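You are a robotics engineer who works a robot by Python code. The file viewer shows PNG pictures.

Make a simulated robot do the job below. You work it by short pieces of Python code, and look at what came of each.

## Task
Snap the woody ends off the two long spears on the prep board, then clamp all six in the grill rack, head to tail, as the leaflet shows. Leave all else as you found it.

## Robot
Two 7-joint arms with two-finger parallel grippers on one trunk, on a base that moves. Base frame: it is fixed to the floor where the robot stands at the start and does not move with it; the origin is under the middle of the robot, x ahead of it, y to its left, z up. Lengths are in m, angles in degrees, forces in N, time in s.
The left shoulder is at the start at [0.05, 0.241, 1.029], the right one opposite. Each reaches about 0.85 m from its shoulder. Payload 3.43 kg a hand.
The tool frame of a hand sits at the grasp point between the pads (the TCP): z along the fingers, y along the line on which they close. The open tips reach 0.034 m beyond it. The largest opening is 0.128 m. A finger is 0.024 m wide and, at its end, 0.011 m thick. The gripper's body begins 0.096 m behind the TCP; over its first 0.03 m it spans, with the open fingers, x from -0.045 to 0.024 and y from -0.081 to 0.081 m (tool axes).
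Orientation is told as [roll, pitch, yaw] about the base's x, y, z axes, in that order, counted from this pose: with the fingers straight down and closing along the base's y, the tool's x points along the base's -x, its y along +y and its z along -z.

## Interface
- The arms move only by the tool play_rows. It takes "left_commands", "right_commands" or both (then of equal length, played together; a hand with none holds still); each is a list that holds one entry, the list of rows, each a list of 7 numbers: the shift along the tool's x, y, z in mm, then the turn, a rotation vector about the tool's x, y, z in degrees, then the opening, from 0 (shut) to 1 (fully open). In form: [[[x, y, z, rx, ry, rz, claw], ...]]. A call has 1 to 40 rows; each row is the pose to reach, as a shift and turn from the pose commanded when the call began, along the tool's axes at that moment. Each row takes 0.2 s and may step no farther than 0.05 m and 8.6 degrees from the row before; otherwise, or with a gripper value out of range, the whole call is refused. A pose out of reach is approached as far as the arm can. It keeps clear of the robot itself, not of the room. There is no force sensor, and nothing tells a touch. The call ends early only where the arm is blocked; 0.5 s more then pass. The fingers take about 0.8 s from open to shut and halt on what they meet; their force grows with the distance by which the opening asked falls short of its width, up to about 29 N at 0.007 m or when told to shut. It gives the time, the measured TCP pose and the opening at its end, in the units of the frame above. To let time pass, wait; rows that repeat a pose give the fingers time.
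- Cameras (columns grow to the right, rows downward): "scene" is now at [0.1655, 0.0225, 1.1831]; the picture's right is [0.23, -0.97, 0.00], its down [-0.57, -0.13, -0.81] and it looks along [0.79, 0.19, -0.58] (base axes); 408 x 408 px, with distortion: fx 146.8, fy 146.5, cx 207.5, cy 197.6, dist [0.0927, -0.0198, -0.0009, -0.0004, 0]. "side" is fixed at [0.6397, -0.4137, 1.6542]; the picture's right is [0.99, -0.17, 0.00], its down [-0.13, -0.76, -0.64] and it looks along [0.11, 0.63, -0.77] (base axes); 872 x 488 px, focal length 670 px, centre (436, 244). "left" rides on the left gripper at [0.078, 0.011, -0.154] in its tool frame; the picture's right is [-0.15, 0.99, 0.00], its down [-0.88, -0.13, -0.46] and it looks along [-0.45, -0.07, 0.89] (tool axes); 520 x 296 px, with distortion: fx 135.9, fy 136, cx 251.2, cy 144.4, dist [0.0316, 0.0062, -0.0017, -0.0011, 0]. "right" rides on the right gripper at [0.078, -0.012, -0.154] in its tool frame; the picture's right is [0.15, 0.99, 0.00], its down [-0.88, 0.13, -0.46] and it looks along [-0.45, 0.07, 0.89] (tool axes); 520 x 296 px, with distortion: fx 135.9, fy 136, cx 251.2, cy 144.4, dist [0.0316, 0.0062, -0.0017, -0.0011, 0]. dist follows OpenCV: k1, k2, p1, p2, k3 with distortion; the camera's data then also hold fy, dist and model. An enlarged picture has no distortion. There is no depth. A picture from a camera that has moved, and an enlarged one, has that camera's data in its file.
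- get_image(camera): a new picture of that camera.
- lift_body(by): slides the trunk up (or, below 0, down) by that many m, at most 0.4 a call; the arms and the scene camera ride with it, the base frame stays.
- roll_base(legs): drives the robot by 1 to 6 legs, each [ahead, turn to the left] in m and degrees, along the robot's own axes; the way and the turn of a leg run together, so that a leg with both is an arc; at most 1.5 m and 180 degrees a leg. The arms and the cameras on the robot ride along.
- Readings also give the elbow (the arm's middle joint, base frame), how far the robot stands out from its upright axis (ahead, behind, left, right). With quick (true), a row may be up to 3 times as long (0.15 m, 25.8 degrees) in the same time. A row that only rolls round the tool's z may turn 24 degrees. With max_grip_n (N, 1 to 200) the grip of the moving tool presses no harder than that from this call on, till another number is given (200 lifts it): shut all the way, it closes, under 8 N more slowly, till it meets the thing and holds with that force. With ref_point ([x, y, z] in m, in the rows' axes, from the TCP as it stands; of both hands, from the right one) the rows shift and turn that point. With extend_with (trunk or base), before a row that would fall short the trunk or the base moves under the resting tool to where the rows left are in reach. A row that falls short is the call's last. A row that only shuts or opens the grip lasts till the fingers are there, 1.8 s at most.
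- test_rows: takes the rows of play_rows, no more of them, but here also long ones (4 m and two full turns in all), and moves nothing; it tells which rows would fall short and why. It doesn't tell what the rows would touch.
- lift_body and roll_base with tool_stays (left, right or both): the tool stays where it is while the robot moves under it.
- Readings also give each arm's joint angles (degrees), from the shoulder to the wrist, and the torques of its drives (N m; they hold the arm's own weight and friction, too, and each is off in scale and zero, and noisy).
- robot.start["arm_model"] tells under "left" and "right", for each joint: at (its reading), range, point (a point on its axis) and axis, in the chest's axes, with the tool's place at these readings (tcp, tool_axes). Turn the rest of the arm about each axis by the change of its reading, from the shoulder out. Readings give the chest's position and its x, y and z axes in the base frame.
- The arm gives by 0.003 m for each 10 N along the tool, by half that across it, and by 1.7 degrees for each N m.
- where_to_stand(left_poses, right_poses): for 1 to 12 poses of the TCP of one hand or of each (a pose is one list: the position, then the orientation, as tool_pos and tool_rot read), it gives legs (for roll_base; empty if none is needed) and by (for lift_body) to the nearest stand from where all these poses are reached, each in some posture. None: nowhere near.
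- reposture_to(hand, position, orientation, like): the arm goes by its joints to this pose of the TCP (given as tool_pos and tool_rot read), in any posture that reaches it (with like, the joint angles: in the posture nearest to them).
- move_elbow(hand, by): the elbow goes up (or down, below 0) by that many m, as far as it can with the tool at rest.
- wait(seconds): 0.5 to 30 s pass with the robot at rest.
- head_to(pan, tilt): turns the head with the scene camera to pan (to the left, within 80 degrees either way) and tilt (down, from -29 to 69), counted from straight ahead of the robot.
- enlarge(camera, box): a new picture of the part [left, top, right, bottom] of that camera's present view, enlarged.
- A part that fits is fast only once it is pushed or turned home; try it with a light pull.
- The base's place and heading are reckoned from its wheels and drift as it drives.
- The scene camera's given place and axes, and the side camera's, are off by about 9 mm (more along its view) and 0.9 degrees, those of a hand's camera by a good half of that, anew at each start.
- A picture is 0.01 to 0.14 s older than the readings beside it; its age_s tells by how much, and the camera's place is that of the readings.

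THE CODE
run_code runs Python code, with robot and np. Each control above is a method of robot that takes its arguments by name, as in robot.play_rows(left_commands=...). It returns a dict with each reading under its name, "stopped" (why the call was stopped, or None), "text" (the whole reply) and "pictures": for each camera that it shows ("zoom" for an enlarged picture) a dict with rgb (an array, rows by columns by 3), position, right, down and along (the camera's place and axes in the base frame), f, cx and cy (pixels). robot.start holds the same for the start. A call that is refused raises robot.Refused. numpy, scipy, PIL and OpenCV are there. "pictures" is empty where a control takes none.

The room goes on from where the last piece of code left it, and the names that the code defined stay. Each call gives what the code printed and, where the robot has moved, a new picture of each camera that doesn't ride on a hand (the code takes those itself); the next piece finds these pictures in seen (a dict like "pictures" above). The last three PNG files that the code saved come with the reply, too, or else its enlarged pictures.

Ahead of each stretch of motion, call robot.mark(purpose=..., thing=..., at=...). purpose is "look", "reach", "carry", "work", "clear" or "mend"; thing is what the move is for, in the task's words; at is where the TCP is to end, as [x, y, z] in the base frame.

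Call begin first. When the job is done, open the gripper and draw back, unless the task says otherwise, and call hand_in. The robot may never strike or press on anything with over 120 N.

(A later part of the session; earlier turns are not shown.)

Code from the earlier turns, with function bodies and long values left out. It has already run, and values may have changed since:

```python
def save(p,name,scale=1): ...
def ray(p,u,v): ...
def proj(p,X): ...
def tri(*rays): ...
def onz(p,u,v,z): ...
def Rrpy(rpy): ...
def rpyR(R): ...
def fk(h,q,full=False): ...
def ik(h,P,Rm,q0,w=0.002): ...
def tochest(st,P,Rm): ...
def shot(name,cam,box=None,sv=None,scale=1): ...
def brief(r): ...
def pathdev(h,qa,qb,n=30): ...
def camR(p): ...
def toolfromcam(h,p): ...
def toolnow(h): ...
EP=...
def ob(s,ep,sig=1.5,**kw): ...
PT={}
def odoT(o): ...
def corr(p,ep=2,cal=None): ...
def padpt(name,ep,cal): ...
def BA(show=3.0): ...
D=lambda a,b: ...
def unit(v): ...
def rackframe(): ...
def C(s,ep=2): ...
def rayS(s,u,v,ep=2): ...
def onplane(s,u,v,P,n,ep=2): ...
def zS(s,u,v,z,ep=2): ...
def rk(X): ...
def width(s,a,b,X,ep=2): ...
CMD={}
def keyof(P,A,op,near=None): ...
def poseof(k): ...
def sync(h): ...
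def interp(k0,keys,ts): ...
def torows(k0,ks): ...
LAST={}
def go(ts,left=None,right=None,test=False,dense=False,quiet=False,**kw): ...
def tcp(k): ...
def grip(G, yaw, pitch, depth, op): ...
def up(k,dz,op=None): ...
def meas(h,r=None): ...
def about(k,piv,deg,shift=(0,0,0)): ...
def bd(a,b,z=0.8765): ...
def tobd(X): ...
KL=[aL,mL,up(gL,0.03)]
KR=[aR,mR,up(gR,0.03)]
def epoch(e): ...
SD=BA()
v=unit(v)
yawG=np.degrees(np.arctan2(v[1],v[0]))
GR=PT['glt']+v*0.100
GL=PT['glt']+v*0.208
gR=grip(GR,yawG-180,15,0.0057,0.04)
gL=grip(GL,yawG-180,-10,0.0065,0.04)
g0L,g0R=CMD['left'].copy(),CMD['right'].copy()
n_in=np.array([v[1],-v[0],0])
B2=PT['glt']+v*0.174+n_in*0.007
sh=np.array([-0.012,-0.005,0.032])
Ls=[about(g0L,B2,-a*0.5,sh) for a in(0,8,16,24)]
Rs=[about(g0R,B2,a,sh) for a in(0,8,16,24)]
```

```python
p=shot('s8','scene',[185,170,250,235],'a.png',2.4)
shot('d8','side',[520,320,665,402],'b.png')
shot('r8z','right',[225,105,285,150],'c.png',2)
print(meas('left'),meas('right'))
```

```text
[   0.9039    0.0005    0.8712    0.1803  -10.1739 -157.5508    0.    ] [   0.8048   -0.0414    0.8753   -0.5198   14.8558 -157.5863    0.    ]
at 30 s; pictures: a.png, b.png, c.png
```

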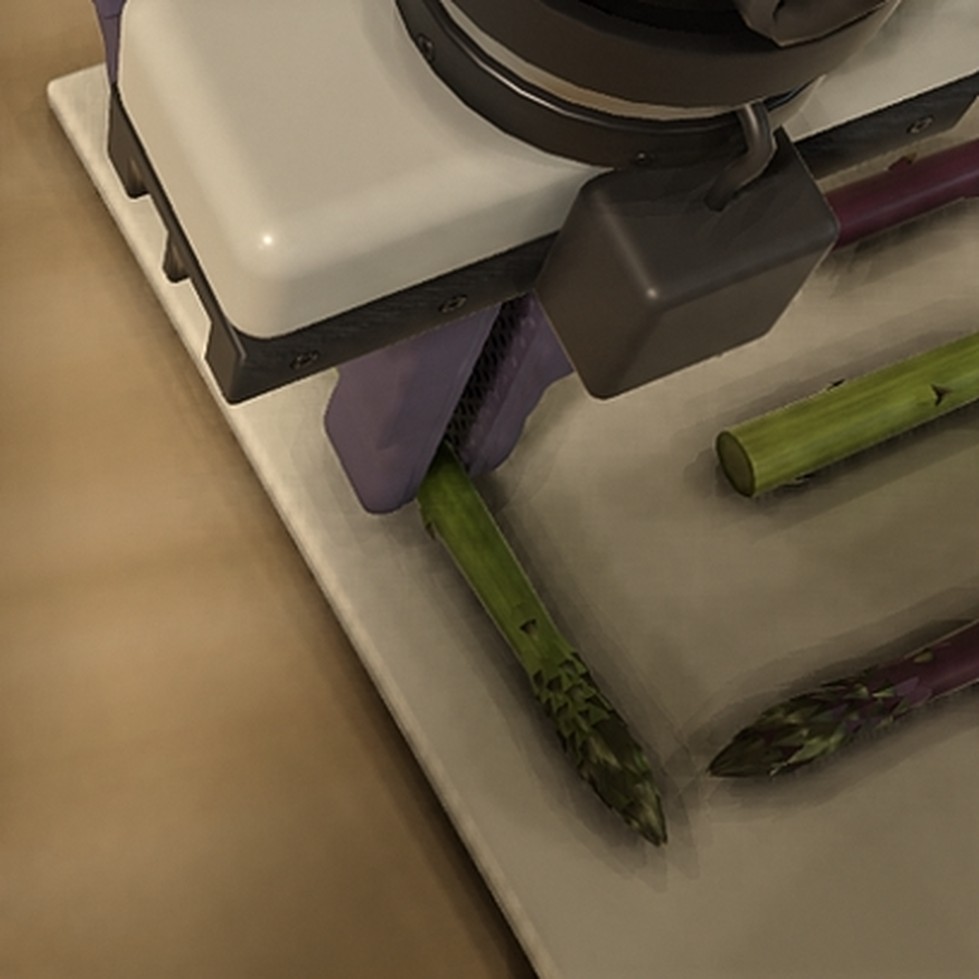

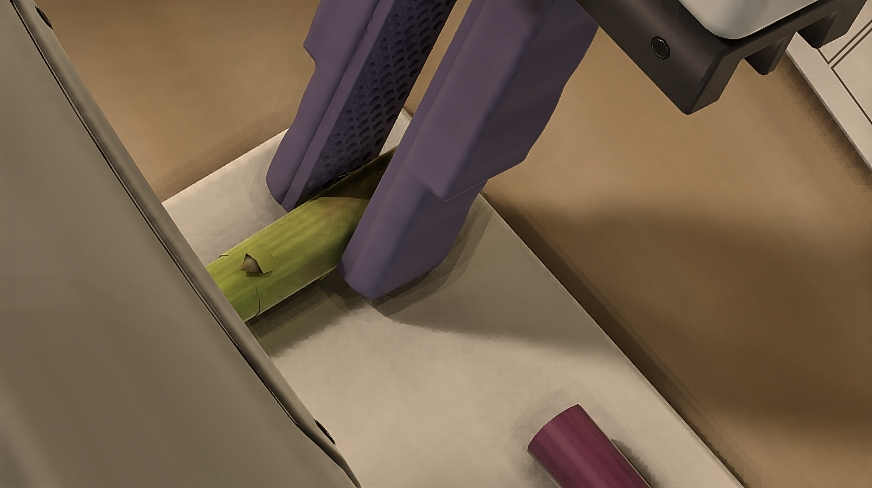

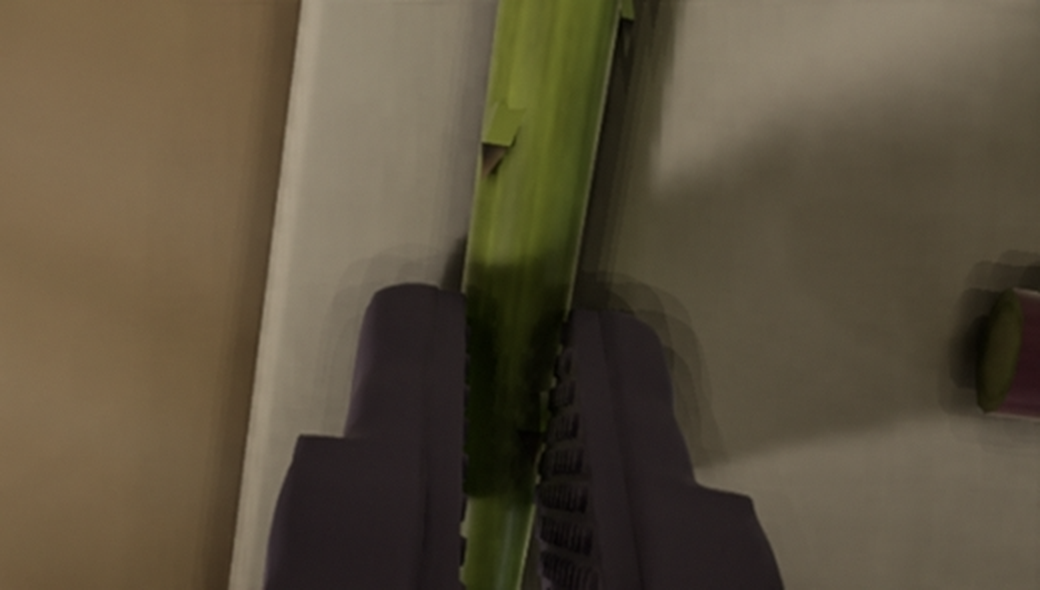

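```python
sh=np.array([-0.012,-0.005,0.028])
Ls=[about(g0L,B2,-a*0.5,sh) for a in(0,8,16,24)];Rs=[about(g0R,B2,a,sh) for a in(0,8,16,24)]
robot.mark(purpose='work',thing='woody end of the long green spear',at=tcp(Ls[-1]))
go([4,7,10,13],left=Ls,right=Rs)
shot('r9','right',[205,40,320,185],'a.png',2);shot('l9','left',[205,70,310,185],'b.png',2)
shot('s9','scene',[180,160,270,250],'c.png',2.4)
```

```text
left 13 rows, max step 0.010 m 1.6 deg, min z 0.8785
right 13 rows, max step 0.010 m 3.3 deg, min z 0.8796
stopped None t 32.9
left [0.9005, -0.0086, 0.9334] [-0.1, -10.2, -169.6] 0.0141 [94.3, -7.9, -90.3, 46.9, 102.3, -98.0, -122.5]
right [0.8027, -0.0794, 0.9352] [-0.1, 15.1, -133.9] 0.0105 [115.1, 41.7, -110.3, 126.4, -87.6, 65.9, 45.7]
robot x, y, heading [0.3942, -0.0249, 8.5]
chest position [0.3976, -0.0284, 1.1307]
head pan, tilt [-12.0, 55.0]
  left measured-commanded (mm,deg) [-4.2  -0.35 -1.27 -0.14 -0.34  0.4 ]
  right measured-commanded (mm,deg) [-0.94 -0.57  0.51  0.03  0.17  0.06]
at 33 s; pictures: scene, side, a.png, b.png, c.png
```

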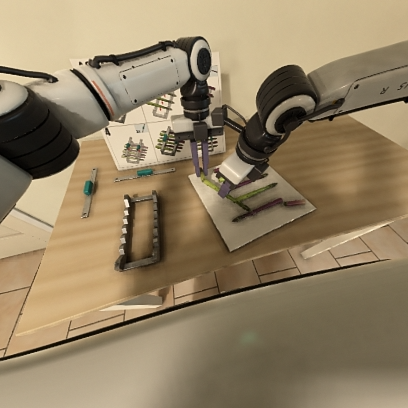

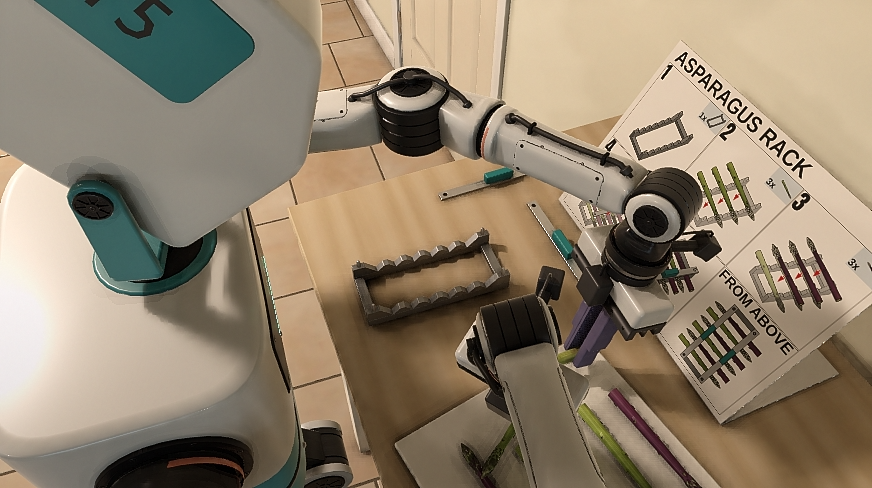

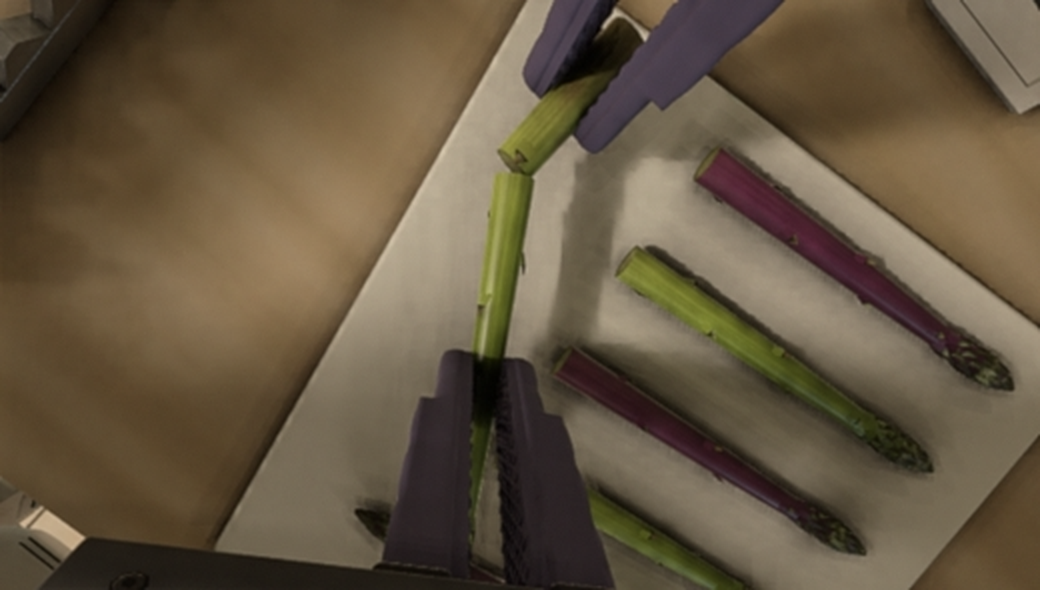

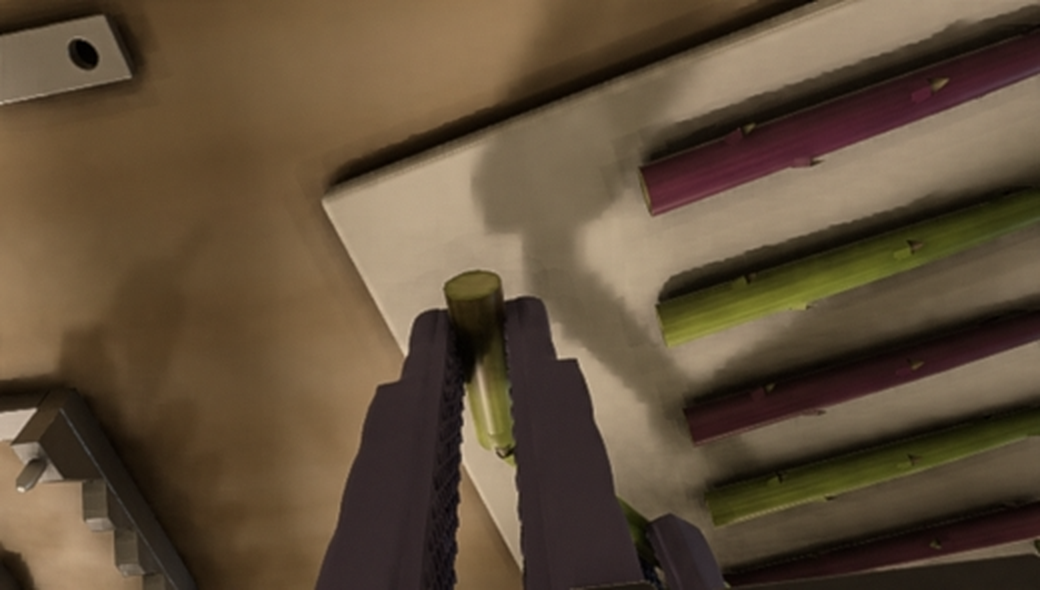

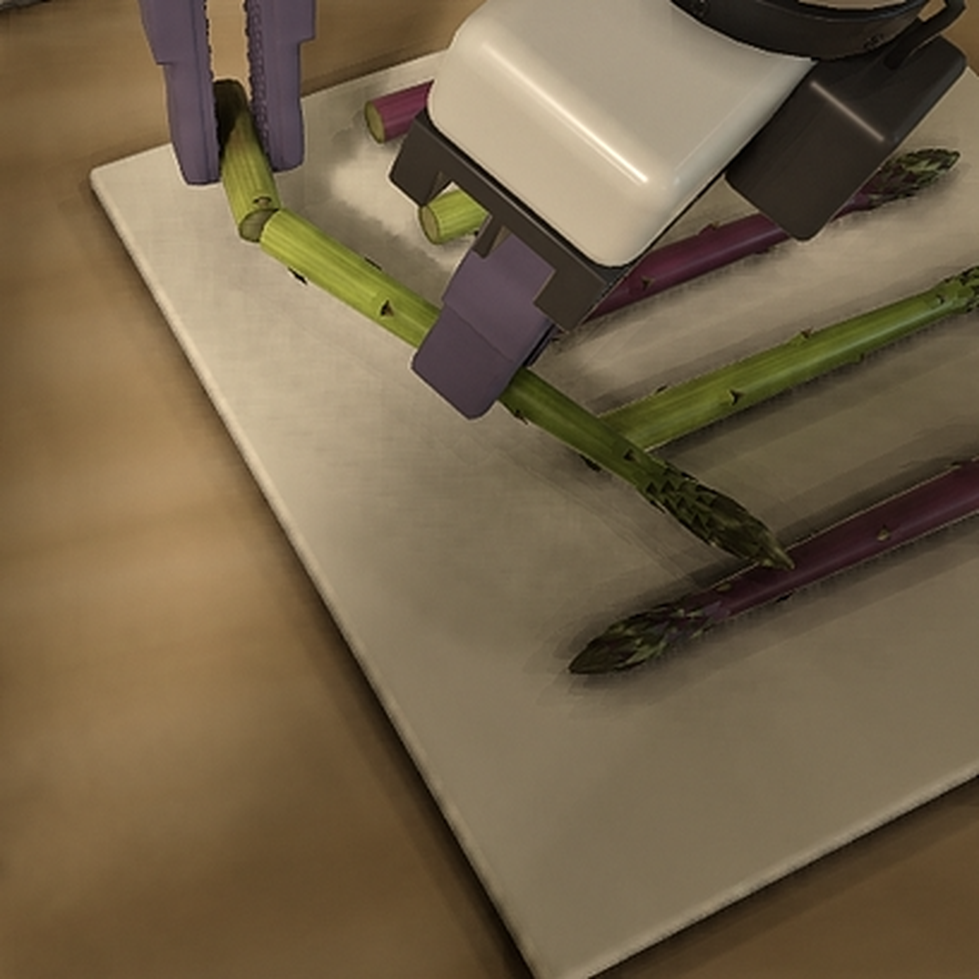

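```python
kk=meas('right');P,A=poseof(kk);print(kk)
t=onplane('s9',794,566,P,A[:,1]);b1=onplane('s9',274,231,P,A[:,1]);b2=tri(rayS('s9',274,231),rayS('r9',514,176))
print(t,b1,b2,np.linalg.norm(t-b1))
print('rel',t-kk[:3],b1-kk[:3])
kl=meas('left');P,A=poseof(kl)
print(kl,tri(rayS('s9',258,225),rayS('r9',513,162)),tri(rayS('s9',230,90),rayS('l9',473,285)))
RC,RX,RY=rackframe();print(RC,RX,tobd(kl[:3]))
```

```text
[   0.8079   -0.0724    0.9023   -0.007    15.1476 -133.906     0.    ]
[ 0.7377 -0.1454  0.9049] [ 0.8589 -0.0195  0.9048] (array([ 0.8577, -0.019 ,  0.9062]), [0.00043035151921309406, 0.00043035151921313444]) 0.17472029774553782
rel [-0.0702 -0.073   0.0026] [0.0509 0.0529 0.0025]
[   0.8939   -0.0106    0.8997   -0.1262  -10.3001 -169.5845    0.    ] (array([ 0.8601, -0.0148,  0.9064]), [8.092508586093193e-05, 8.092508586097419e-05]) (array([ 0.916 , -0.0083,  0.9074]), [0.0005148797002980971, 0.0005148797002980994])
[0.7319 0.1665 0.9029] [0.9875 0.1575 0.    ] [0.2528 0.2633]
at 33 s; pictures: none, as the robot has not moved
```

```python
YR=np.degrees(np.arctan2(RX[1],RX[0]))
def slot(i,off=0.0,z=0.8837): X=RC+RX*(i-3.5)*0.0278+RY*off;X[2]=z;return X
eL=CMD['left'].copy();eL[:2]=bd(0.247,0.264)[:2]+[0.003,0.0005];eL[2]=g0L[2]-0.0002
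wR=CMD['right'].copy();wR[:3]+=[-0.03,-0.018,0.016];wR[5]+=14
mL=(CMD['left']+eL)/2;mL[:2]=CMD['left'][:2]*0.8+eL[:2]*0.2
robot.mark(purpose='carry',thing='woody end of the green spear',at=tcp(eL))
go({'left':[4,8],'right':[8]},left=[mL,eL],right=[wR])
robot.mark(purpose='clear',thing='woody end of the green spear',at=tcp(up(eL,0.04)))
go([1],left=[up(eL,0,0.034)])
shot('l10','left',[205,70,310,185],'a.png',2)
Ac=(PT['Af']+PT['An'])/2;ax=unit(PT['Af']-PT['An']);yawA=np.degrees(np.arctan2(ax[1],ax[0]))
parkL=np.r_[Ac[0]-0.01,Ac[1]+0.03,0.96,0,0,yawA-180,0.04]
aL=up(CMD['left'],0.045)
s1=np.r_[slot(1,0.014,0.8830),0,15,YR-90,0]
mR=np.r_[slot(1,-0.06,0.935),0,15,YR-94,0];mR[0]+=0.012
bR=CMD['right'].copy();bR[:3]+=[-0.012,0.012,0.01];bR[5]+=7
KL=[aL,parkL];KR=[bR,mR,up(s1,0.02)]
go({'left':[3,18],'right':[4,13,18]},left=KL,right=KR,test=True)
ks=LAST['right'];print(np.c_[(ks[:,:3]-RC)@RX,(ks[:,:3]-RC)@RY,ks[:,2],ks[:,5]])
```

```text
left 8 rows, max step 0.005 m 0.0 deg, min z 0.8726
right 8 rows, max step 0.007 m 2.5 deg, min z 0.9030
stopped None t 34.8
left [0.8948, -0.0082, 0.9059] [-0.1, -10.2, -169.6] 0.0141 [91.4, -6.4, -91.0, 50.3, 100.5, -95.5, -121.0]
right [0.7748, -0.0979, 0.9523] [-0.2, 15.2, -119.8] 0.0105 [116.4, 48.7, -107.5, 131.4, -82.4, 67.4, 29.1]
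robot x, y, heading [0.3942, -0.0249, 8.5]
chest position [0.3976, -0.0284, 1.1307]
head pan, tilt [-12.0, 55.0]
  left measured-commanded (mm,deg) [-4.6  -0.05 -2.08 -0.12 -0.39  0.4 ]
  right measured-commanded (mm,deg) [-0.55 -0.9   0.77 -0.23  0.15  0.17]
left 1 rows, max step 0.000 m 0.0 deg, min z 0.8726
stopped None t 35.6
left [0.8948, -0.0083, 0.9057] [-0.1, -10.2, -169.6] 0.0339 [91.4, -6.4, -91.0, 50.3, 100.5, -95.5, -121.0]
right [0.7749, -0.0978, 0.9522] [-0.3, 15.2, -119.9] 0.0105 [116.4, 48.7, -107.6, 131.4, -82.5, 67.4, 29.1]
robot x, y, heading [0.3942, -0.0249, 8.5]
chest position [0.3976, -0.0284, 1.1307]
head pan, tilt [-12.0, 55.0]
  left measured-commanded (mm,deg) [-3.68  0.89 -1.21 -0.11 -0.34  0.4 ]
left 18 rows, max step 0.040 m 1.0 deg, min z 0.8853
right 18 rows, max step 0.026 m 3.8 deg, min z 0.9030
every row is in reach
[[   0.0039   -0.258     0.9196 -118.9404]
 [   0.0016   -0.255     0.9226 -117.2484]
 [  -0.0014   -0.251     0.9257 -115.1687]
 [  -0.0047   -0.2461    0.9278 -112.973 ]
 [  -0.0089   -0.2372    0.9291 -110.4215]
 [  -0.0144   -0.2223    0.9303 -107.2346]
 [  -0.0207   -0.2026    0.9314 -103.6242]
 [  -0.0277   -0.1796    0.9324  -99.8023]
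 [  -0.0348   -0.1546    0.9333  -95.9809]
 [  -0.0417   -0.1289    0.934   -92.3719]
 [  -0.0481   -0.104     0.9345  -89.1873]
 [  -0.0535   -0.0812    0.9349  -86.6391]
 [  -0.0576   -0.0619    0.935   -84.9391]
 [  -0.061    -0.043     0.9317  -83.7518]
 [  -0.0642   -0.0228    0.9237  -82.6634]
 [  -0.0669   -0.0045    0.9143  -81.7686]
 [  -0.0688    0.0089    0.9063  -81.1623]
 [  -0.0695    0.014     0.903   -80.9391]]
at 36 s; pictures: scene, side, a.png
```

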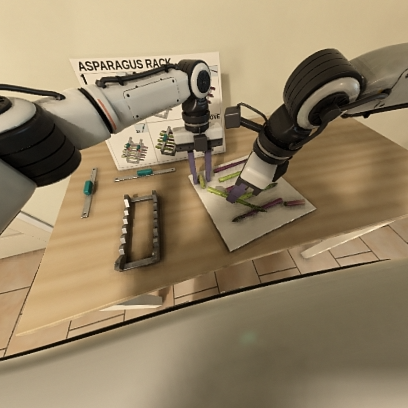

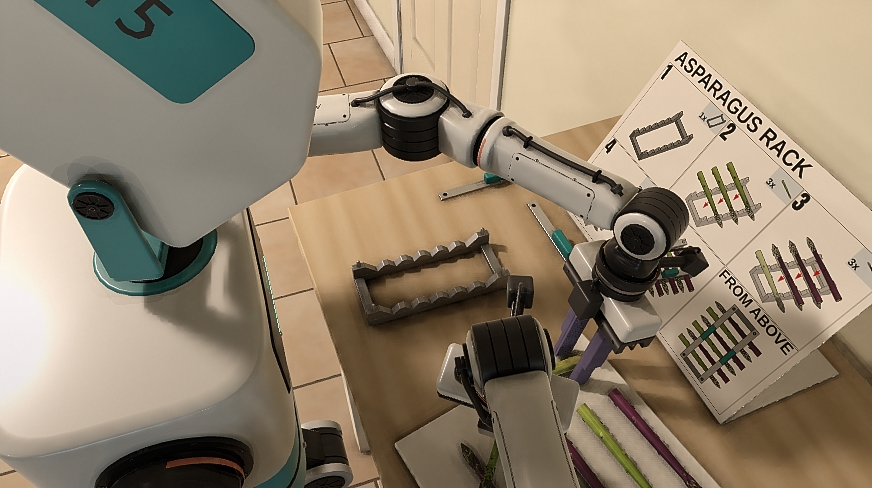

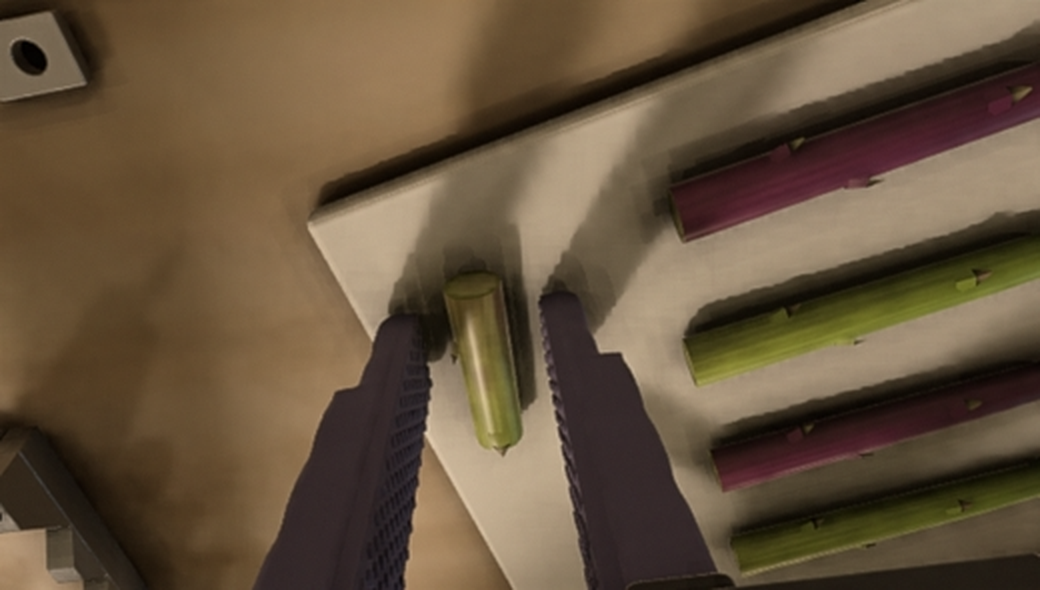

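```python
robot.mark(purpose='carry',thing='trimmed green spear to the rack',at=tcp(s1))
go({'left':[3,18],'right':[4,13,18]},left=KL,right=KR)
shot('r11','right',[170,30,370,185],'a.png',2)
shot('s11','scene',[80,195,200,305],'b.png',2.4)
shot('l11','left',[170,30,350,190],'c.png',2)
```

```text
left 18 rows, max step 0.040 m 1.0 deg, min z 0.8853
right 18 rows, max step 0.026 m 3.8 deg, min z 0.9030
stopped None t 39.7
left [0.865, 0.3856, 0.9933] [-0.2, -0.2, -167.9] 0.0391 [100.0, 50.6, -87.5, 79.6, 94.4, -101.5, -146.7]
right [0.6627, 0.1579, 0.9366] [0.0, 15.0, -80.9] 0.0105 [108.7, -3.2, -98.5, 104.2, -77.8, 62.0, 14.8]
robot x, y, heading [0.3942, -0.0249, 8.5]
chest position [0.3968, -0.0275, 1.1325]
head pan, tilt [-12.0, 55.0]
  left measured-commanded (mm,deg) [-5.01  0.7  -2.1  -0.22 -0.37  0.14]
  right measured-commanded (mm,deg) [-1.37 -2.34 -0.38  0.16 -0.01  0.09]
at 40 s; pictures: scene, side, a.png, b.png, c.png
```

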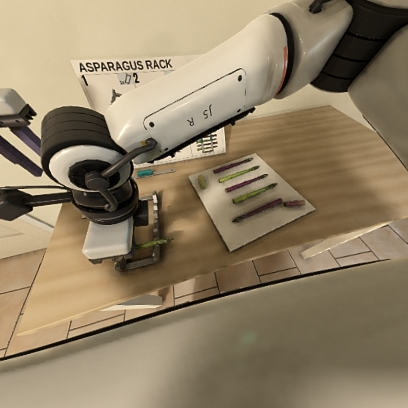

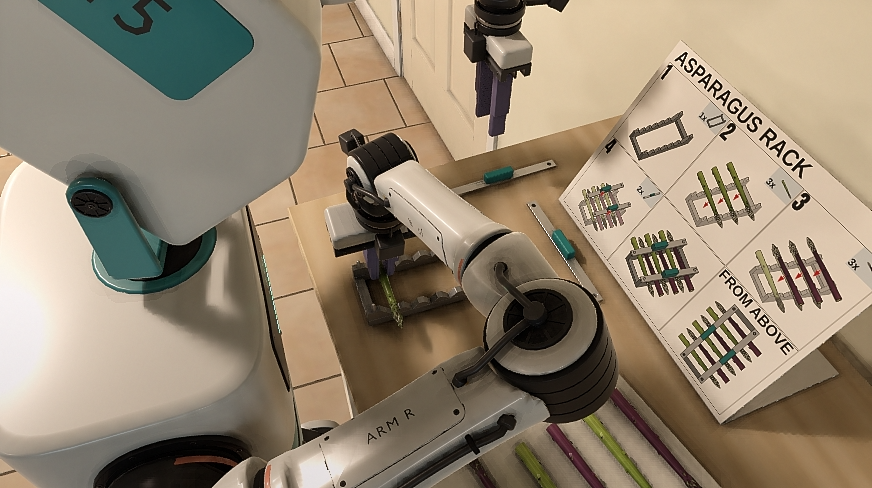

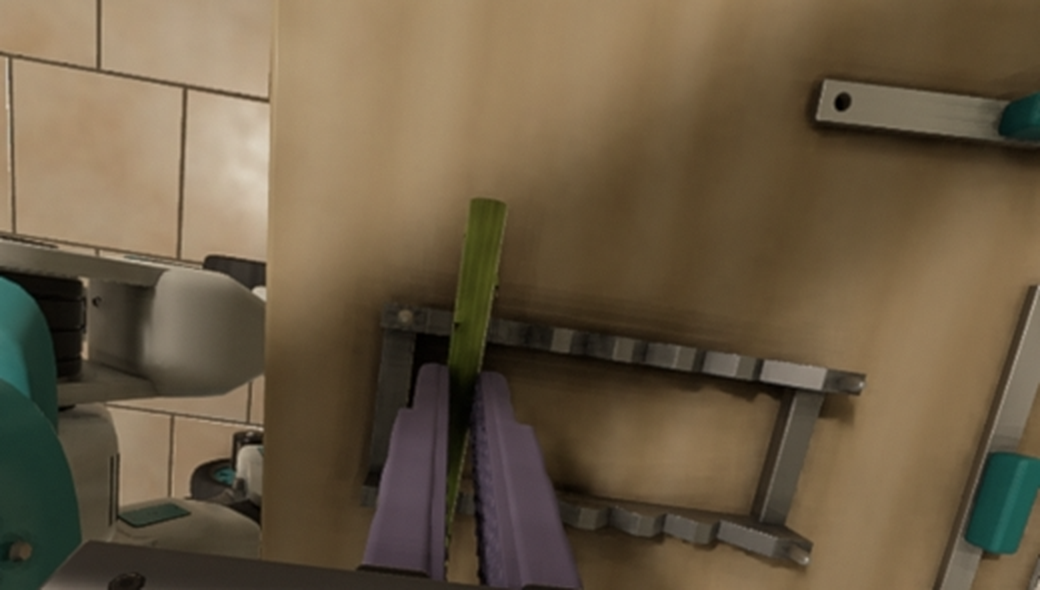

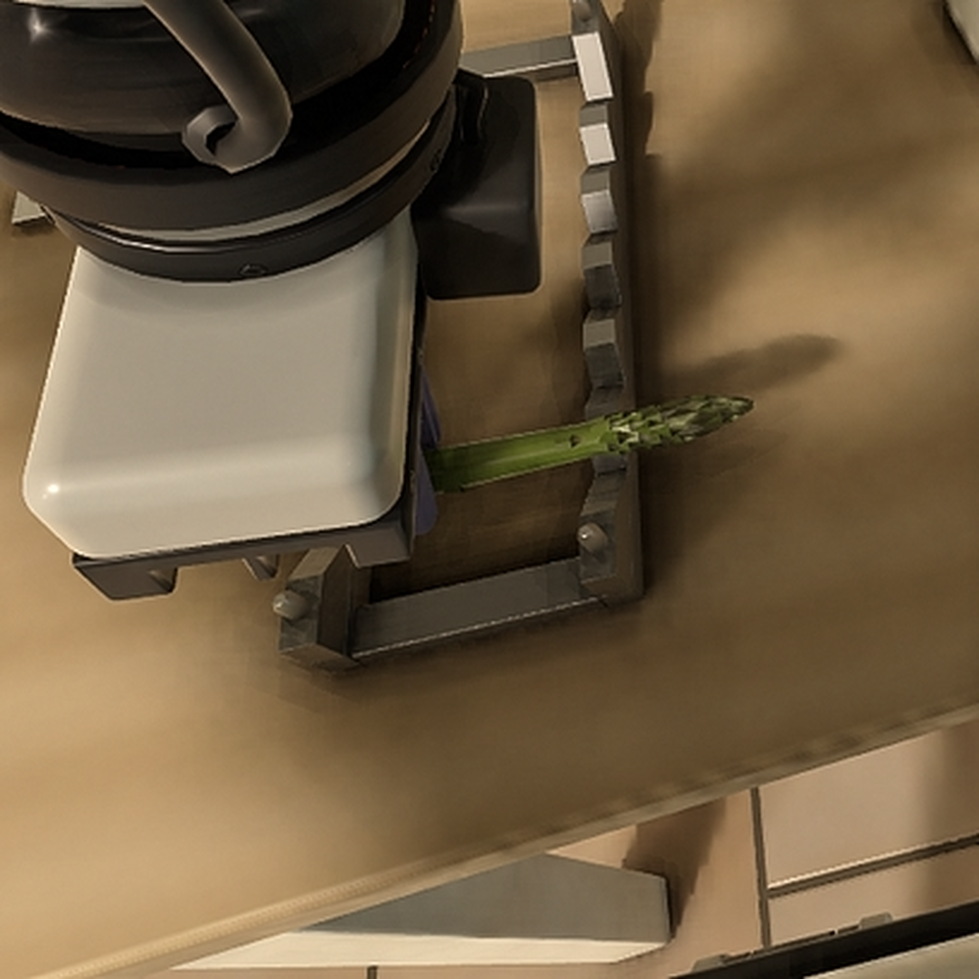

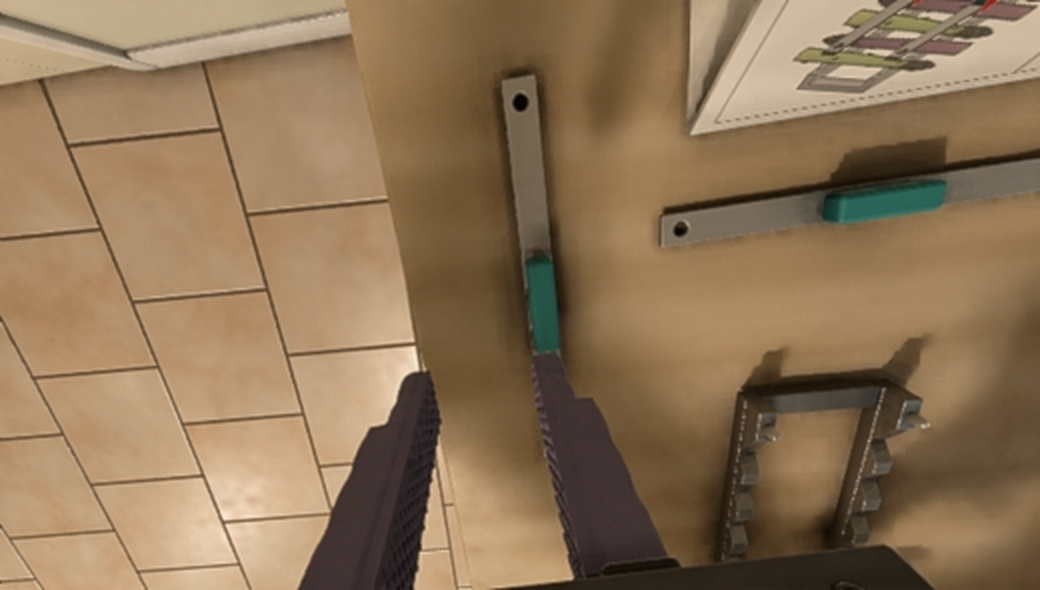

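```python
epoch(11)
ob('r11',11,2.5,NL=(405,316),FL=(859,385),FR=(804,560),An=(843,101))
ob('l11',11,2.5,Af=(520,102),Bl=(681,229),FL=(775,437),FR=(926,425))
ob('s11',11,2.5,NL=(279,601),NR=(585,531))
SD=BA();RC,RX,RY=rackframe();YR=np.degrees(np.arctan2(RX[1],RX[0]));print(RC,YR)
kk=meas('right');P,A=poseof(kk);print('hand',rk(kk[:3]),kk[5])
print('tip',rk(onplane('s11',755,403,P,A[:,1])),'butt',rk(zS('r11',489,203,kk[2]+0.0026)))
shot('d11','side',[320,245,470,335],'a.png')
```

```text
rms 0.6408024182006875
scene [-16.8029  -0.5827  -8.6098] [ 0.2341  0.3756 -0.0471]
side [ 1.3452  0.529  -3.1047] [0.0654 0.0154 0.2486]
left [ 2.5238 -2.4299 -4.6442] [ 0.18   -0.0964  0.0882]
right [ -1.737   -1.0374 -11.7302] [-0.2478 -0.4306 -0.2273]
odo [-0.0001  0.0026  0.0017] pad [-0.0004  0.0009 -0.0014]
[0.7318 0.1667 0.9024] 9.106300050662488
hand [-0.0704  0.0114  0.9032] -80.86243275031305
tip [-0.0704 -0.0896  0.9052] butt [-0.0708  0.0849  0.9058]
at 40 s; pictures: a.png
```

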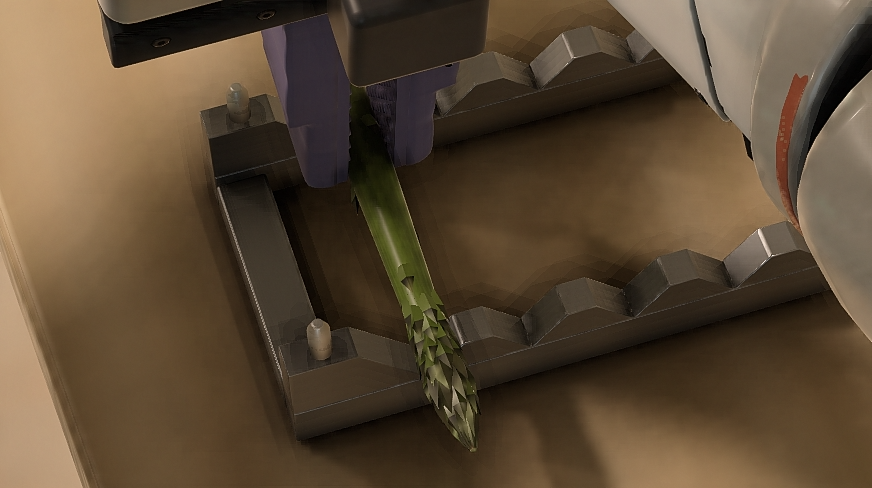

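```python
CMD['right'][:3]+=[-0.001,-0.0018,0.0]
s1=np.r_[slot(1,0.0135,0.8823),0,15,YR-90,0]
robot.mark(purpose='carry',thing='trimmed green spear to the rack',at=tcp(s1))
go([4],right=[s1],quiet=True)
def release(h,op,thing,dz=0.04):
    robot.mark(purpose='clear',thing=thing,at=tcp(up(CMD[h],dz)))
    return go([1],**{h:[up(CMD[h],0,op)]},quiet=True)
release('right',0.026,'trimmed green spear')
shot('d12','side',[320,245,470,335],'a.png')
def spear(n,s=0.09,flip=False):
    t,b=PT[n+'t'],PT[n+'b'];d=b-t;d[2]=0;d=unit(d);yaw=np.degrees(np.arctan2(d[1],d[0]))%180-180
    G=t+d*s;return np.r_[G[0],G[1],0.8712,0,0,yaw-(180 if flip else 0),0.036]
k=spear('g1');print(k)
a=up(CMD['right'],0.036)
m=up(k,0.04);m[:2]+=[-0.012,0.02]
robot.mark(purpose='reach',thing='green spear',at=tcp(k))
go([3,12,15,19,20],right=[a,m,up(k,0.02),k,up(k,0,0)],max_grip_n=18)
shot('r12','right',[195,30,330,185],'b.png',2)
shot('s12','scene',[95,185,195,285],'c.png',2.4)
```

```text
stopped None t 40.7
left [0.865, 0.3852, 0.9934] [-0.3, -0.1, -167.9] 0.0391 [100.0, 50.5, -87.6, 79.7, 94.4, -101.5, -146.6]
right [0.6646, 0.1601, 0.9171] [0.0, 15.0, -80.9] 0.0105 [107.0, -4.0, -100.7, 103.9, -80.0, 60.3, 15.3]
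robot x, y, heading [0.3942, -0.0249, 8.5]
chest position [0.3967, -0.0274, 1.1325]
head pan, tilt [-12.0, 55.0]
  right measured-commanded (mm,deg) [0.56 0.73 1.53 0.2  0.01 0.14]
stopped None t 41.5
left [0.865, 0.3852, 0.9934] [-0.3, -0.2, -167.9] 0.0391 [100.0, 50.5, -87.6, 79.6, 94.4, -101.5, -146.6]
right [0.6647, 0.1601, 0.9171] [0.0, 15.0, -80.9] 0.0255 [107.0, -4.0, -100.7, 103.9, -80.0, 60.3, 15.3]
robot x, y, heading [0.3942, -0.0249, 8.5]
chest position [0.3967, -0.0275, 1.1325]
head pan, tilt [-12.0, 55.0]
  right measured-commanded (mm,deg) [1.43 0.26 1.69 0.14 0.01 0.09]
[  0.8276  -0.185    0.8712   0.       0.     -68.0735   0.036 ]
right 20 rows, max step 0.057 m 3.3 deg, min z 0.8712
Traceback (most recent call last):
  File "code41", line 18, in <module>
    go([3,12,15,19,20],right=[a,m,up(k,0.02),k,up(k,0,0)],max_grip_n=18)
    ~~^^^^^^^^^^^^^^^^^^^^^^^^^^^^^^^^^^^^^^^^^^^^^^^^^^^^^^^^^^^^^^^^^^
  File "code24", line 39, in go
    r=robot.play_rows(**args,**kw)
Refused: row 7 steps farther than a row can; nothing moved
at 42 s; pictures: scene, side, a.png
```

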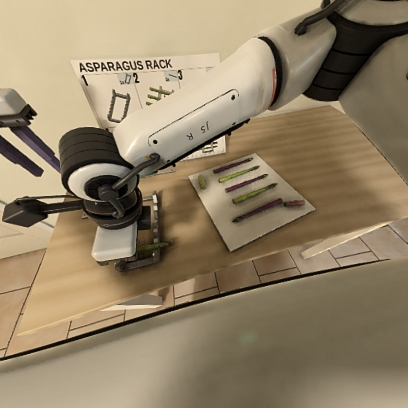

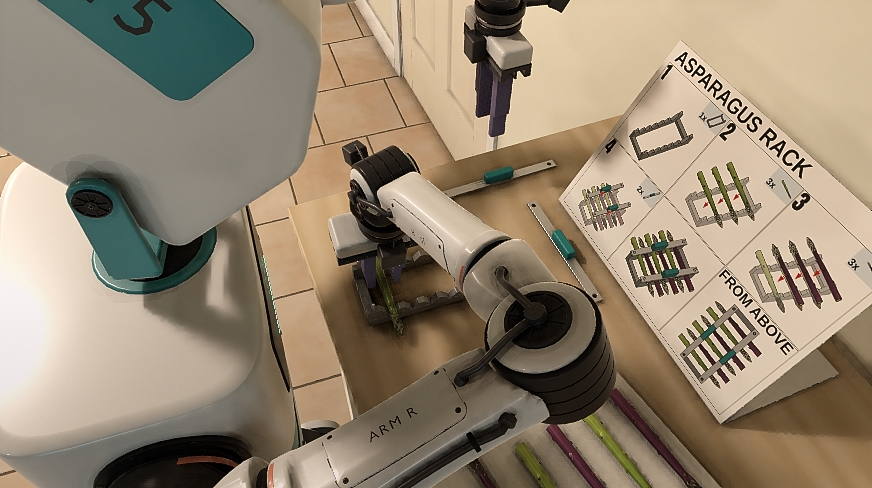

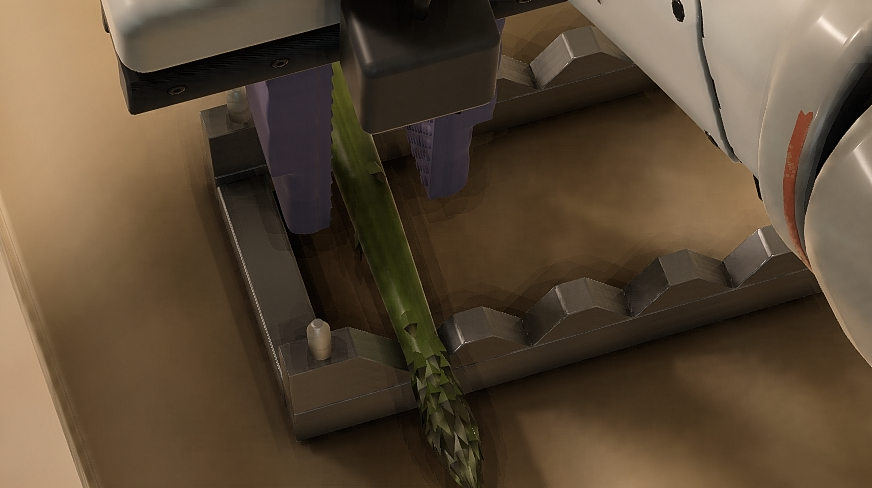

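```python
def hop(h,k,zc=0.918,n0=3,n2=4,drop=0.026,close=False,k1=None,**kw):
    # rise, travel and come down on k in one flowing path
    k0=CMD[h];a=k0.copy();a[2]=max(k0[2],zc-0.006);b=np.array(k,float);b[2]=max(k[2],min(k[2]+drop,zc))
    if k1 is not None:a=k1
    for n in range(4,36):
        m=(a+b)/2;m[2]=max(zc,a[2]+0.001)
        ts=[n0,n0+n];keys=[a,b]
        if n2: ts.append(n0+n+n2);keys.append(k)
        ks=interp(k0,keys,ts)
        # height: its own smooth arch
        zk=[k0[2],a[2],m[2],b[2]]+([k[2]] if n2 else []);zt=[0,n0,n0+n*0.7,n0+n]+([n0+n+n2] if n2 else [])
        ks[:,2]=interp([zk[0]],[[z] for z in zk[1:]],zt[1:])[:,0]
        _,ms,mr=torows(k0,ks)
        if ms<0.044 and mr<8.3: break
    if close: ks=np.vstack([ks,up(k,0,0)])
    return ks
k=spear('g1');k[2]=0.8702
ks=hop('right',k,close=True);print(np.c_[(ks[:,:3]-RC)@RX,(ks[:,:3]-RC)@RY,ks[:,2],ks[:,4:]])
robot.mark(purpose='reach',thing='green spear',at=tcp(k))
go(None,right=ks,dense=True,max_grip_n=18)
shot('r12','right',[195,30,330,185],'b.png',2)
shot('s12','scene',[95,185,195,285],'c.png',2.4)
```

```text
[[ -0.0695   0.0135   0.8912  15.     -80.8937   0.026 ]
 [ -0.0695   0.0135   0.9045  15.     -80.8937   0.026 ]
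 [ -0.0695   0.0135   0.912   15.     -80.8937   0.026 ]
 [ -0.0679   0.008    0.9133  14.7813 -80.7068   0.0261]
 [ -0.0635  -0.0073   0.9144  14.1691 -80.1835   0.0266]
 [ -0.0567  -0.0309   0.9153  13.2289 -79.3799   0.0272]
 [ -0.048   -0.061    0.9161  12.0262 -78.3521   0.028 ]
 [ -0.0379  -0.0961   0.9167  10.6268 -77.156    0.0289]
 [ -0.0268  -0.1345   0.9172   9.0962 -75.8479   0.0299]
 [ -0.0153  -0.1745   0.9176   7.5    -74.4836   0.031 ]
 [ -0.0037  -0.2145   0.9178   5.9038 -73.1194   0.0321]
 [  0.0074  -0.2528   0.918    4.3732 -71.8112   0.0331]
 [  0.0175  -0.2879   0.9179   2.9738 -70.6151   0.034 ]
 [  0.0262  -0.318    0.9151   1.7711 -69.5873   0.0348]
 [  0.033   -0.3416   0.9095   0.8309 -68.7837   0.0354]
 [  0.0374  -0.3569   0.9027   0.2187 -68.2604   0.0359]
 [  0.039   -0.3624   0.8962   0.     -68.0735   0.036 ]
 [  0.039   -0.3624   0.8889   0.     -68.0735   0.036 ]
 [  0.039   -0.3624   0.8803   0.     -68.0735   0.036 ]
 [  0.039   -0.3624   0.8732   0.     -68.0735   0.036 ]
 [  0.039   -0.3624   0.8702   0.     -68.0735   0.036 ]
 [  0.039   -0.3624   0.8702   0.     -68.0735   0.    ]]
right 22 rows, max step 0.041 m 2.1 deg, min z 0.8702
stopped None t 48.0
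left [0.865, 0.3852, 0.9934] [-0.3, -0.2, -167.9] 0.0391 [101.6, 50.5, -89.7, 79.5, 95.6, -100.8, -146.7]
right [0.8286, -0.1839, 0.9044] [-0.1, 0.2, -68.3] 0.0109 [107.6, 51.6, -108.9, 116.4, -82.1, 80.8, -41.0]
robot x, y, heading [0.3942, -0.0249, 8.5]
chest position [0.3971, -0.028, 1.1304]
head pan, tilt [-12.0, 55.0]
  right measured-commanded (mm,deg) [ 0.88  1.21  1.67 -0.18  0.28 -0.23]
at 48 s; pictures: scene, side, b.png, c.png
```

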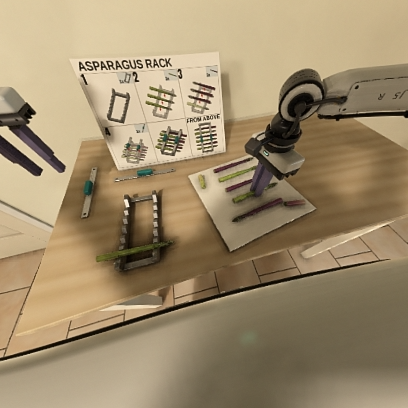

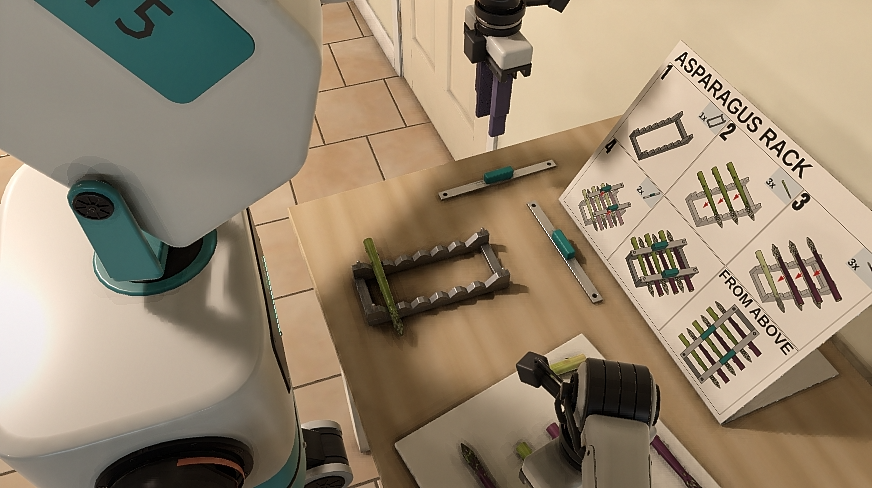

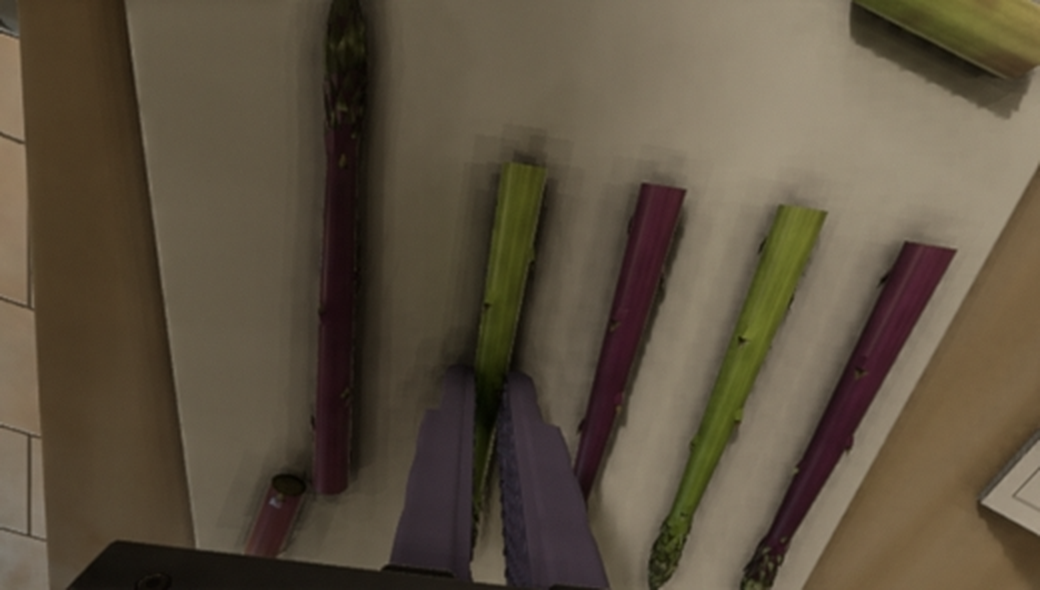

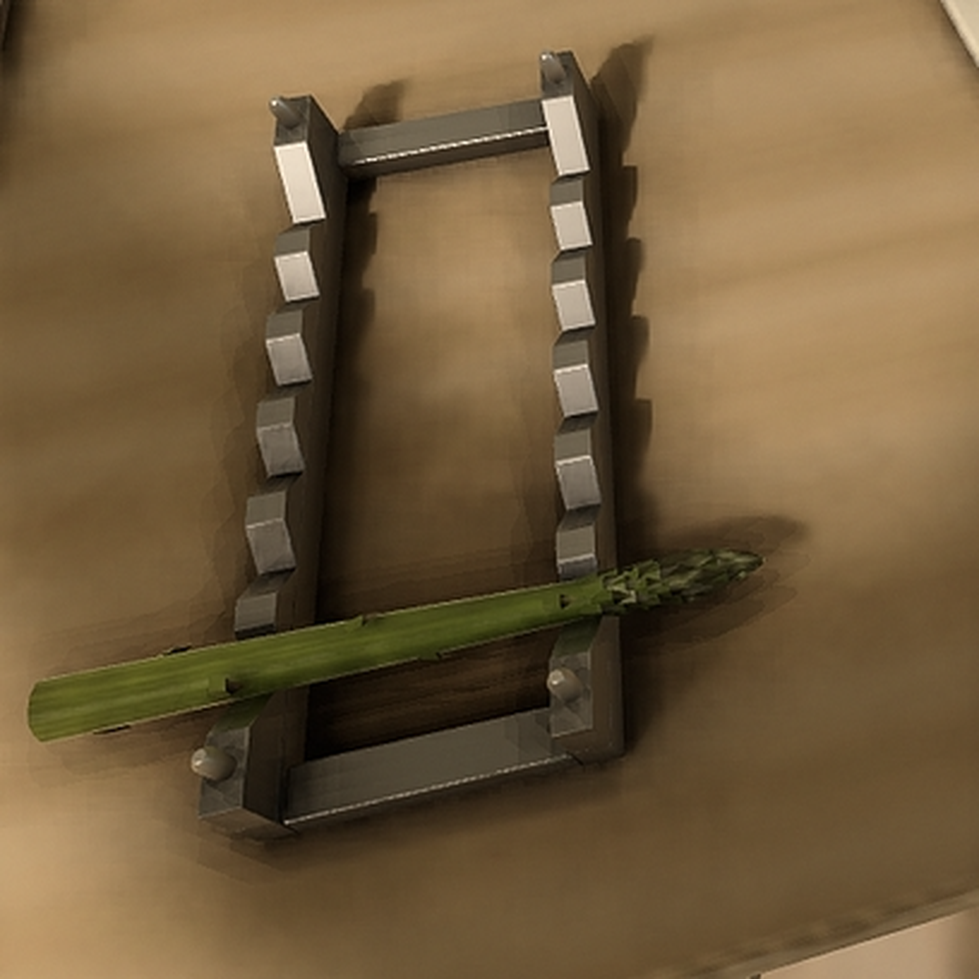

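```python
shot('d12b','side',[310,225,520,345])
print('seated tip',rk(onplane('s12',765,562,slot(1),RX)),'butt',rk(onplane('s12',37,712,slot(1),RX)))
kk=meas('right');print(kk,'butt',np.linalg.norm((zS('r12',526,165,0.877)-kk[:3])[:2]))
s3=np.r_[slot(3,0.003,0.8790),0,0,YR-90,0];s3[:2]-=[0.0008,0.0005]
ks=hop('right',s3,zc=0.922)
robot.mark(purpose='carry',thing='green spear to the rack',at=tcp(s3))
go(None,right=ks,dense=True)
print('hand',rk(meas('right')[:3]))
shot('r13','right',[195,30,330,185],'a.png',2)
```

```text
seated tip [-0.0695 -0.0875  0.8783] butt [-0.0695  0.0894  0.883 ]
[  0.8285  -0.1838   0.8711  -0.1563   0.255  -68.3042   0.    ] butt 0.08437547134023735
right 20 rows, max step 0.042 m 1.5 deg, min z 0.8790
stopped None t 52.3
left [0.865, 0.3852, 0.9933] [-0.3, -0.2, -167.9] 0.0391 [101.8, 50.4, -89.7, 79.4, 95.6, -101.0, -146.7]
right [0.7179, 0.1677, 0.9128] [0.1, 0.3, -80.8] 0.0109 [107.0, -13.7, -102.1, 81.6, -70.8, 76.8, 0.6]
robot x, y, heading [0.3942, -0.0249, 8.5]
chest position [0.3973, -0.0273, 1.1276]
head pan, tilt [-12.0, 55.0]
  right measured-commanded (mm,deg) [ 1.42  0.78  0.18 -0.03  0.22  0.16]
hand [-0.0134  0.0033  0.879 ]
at 52 s; pictures: scene, side, a.png
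```

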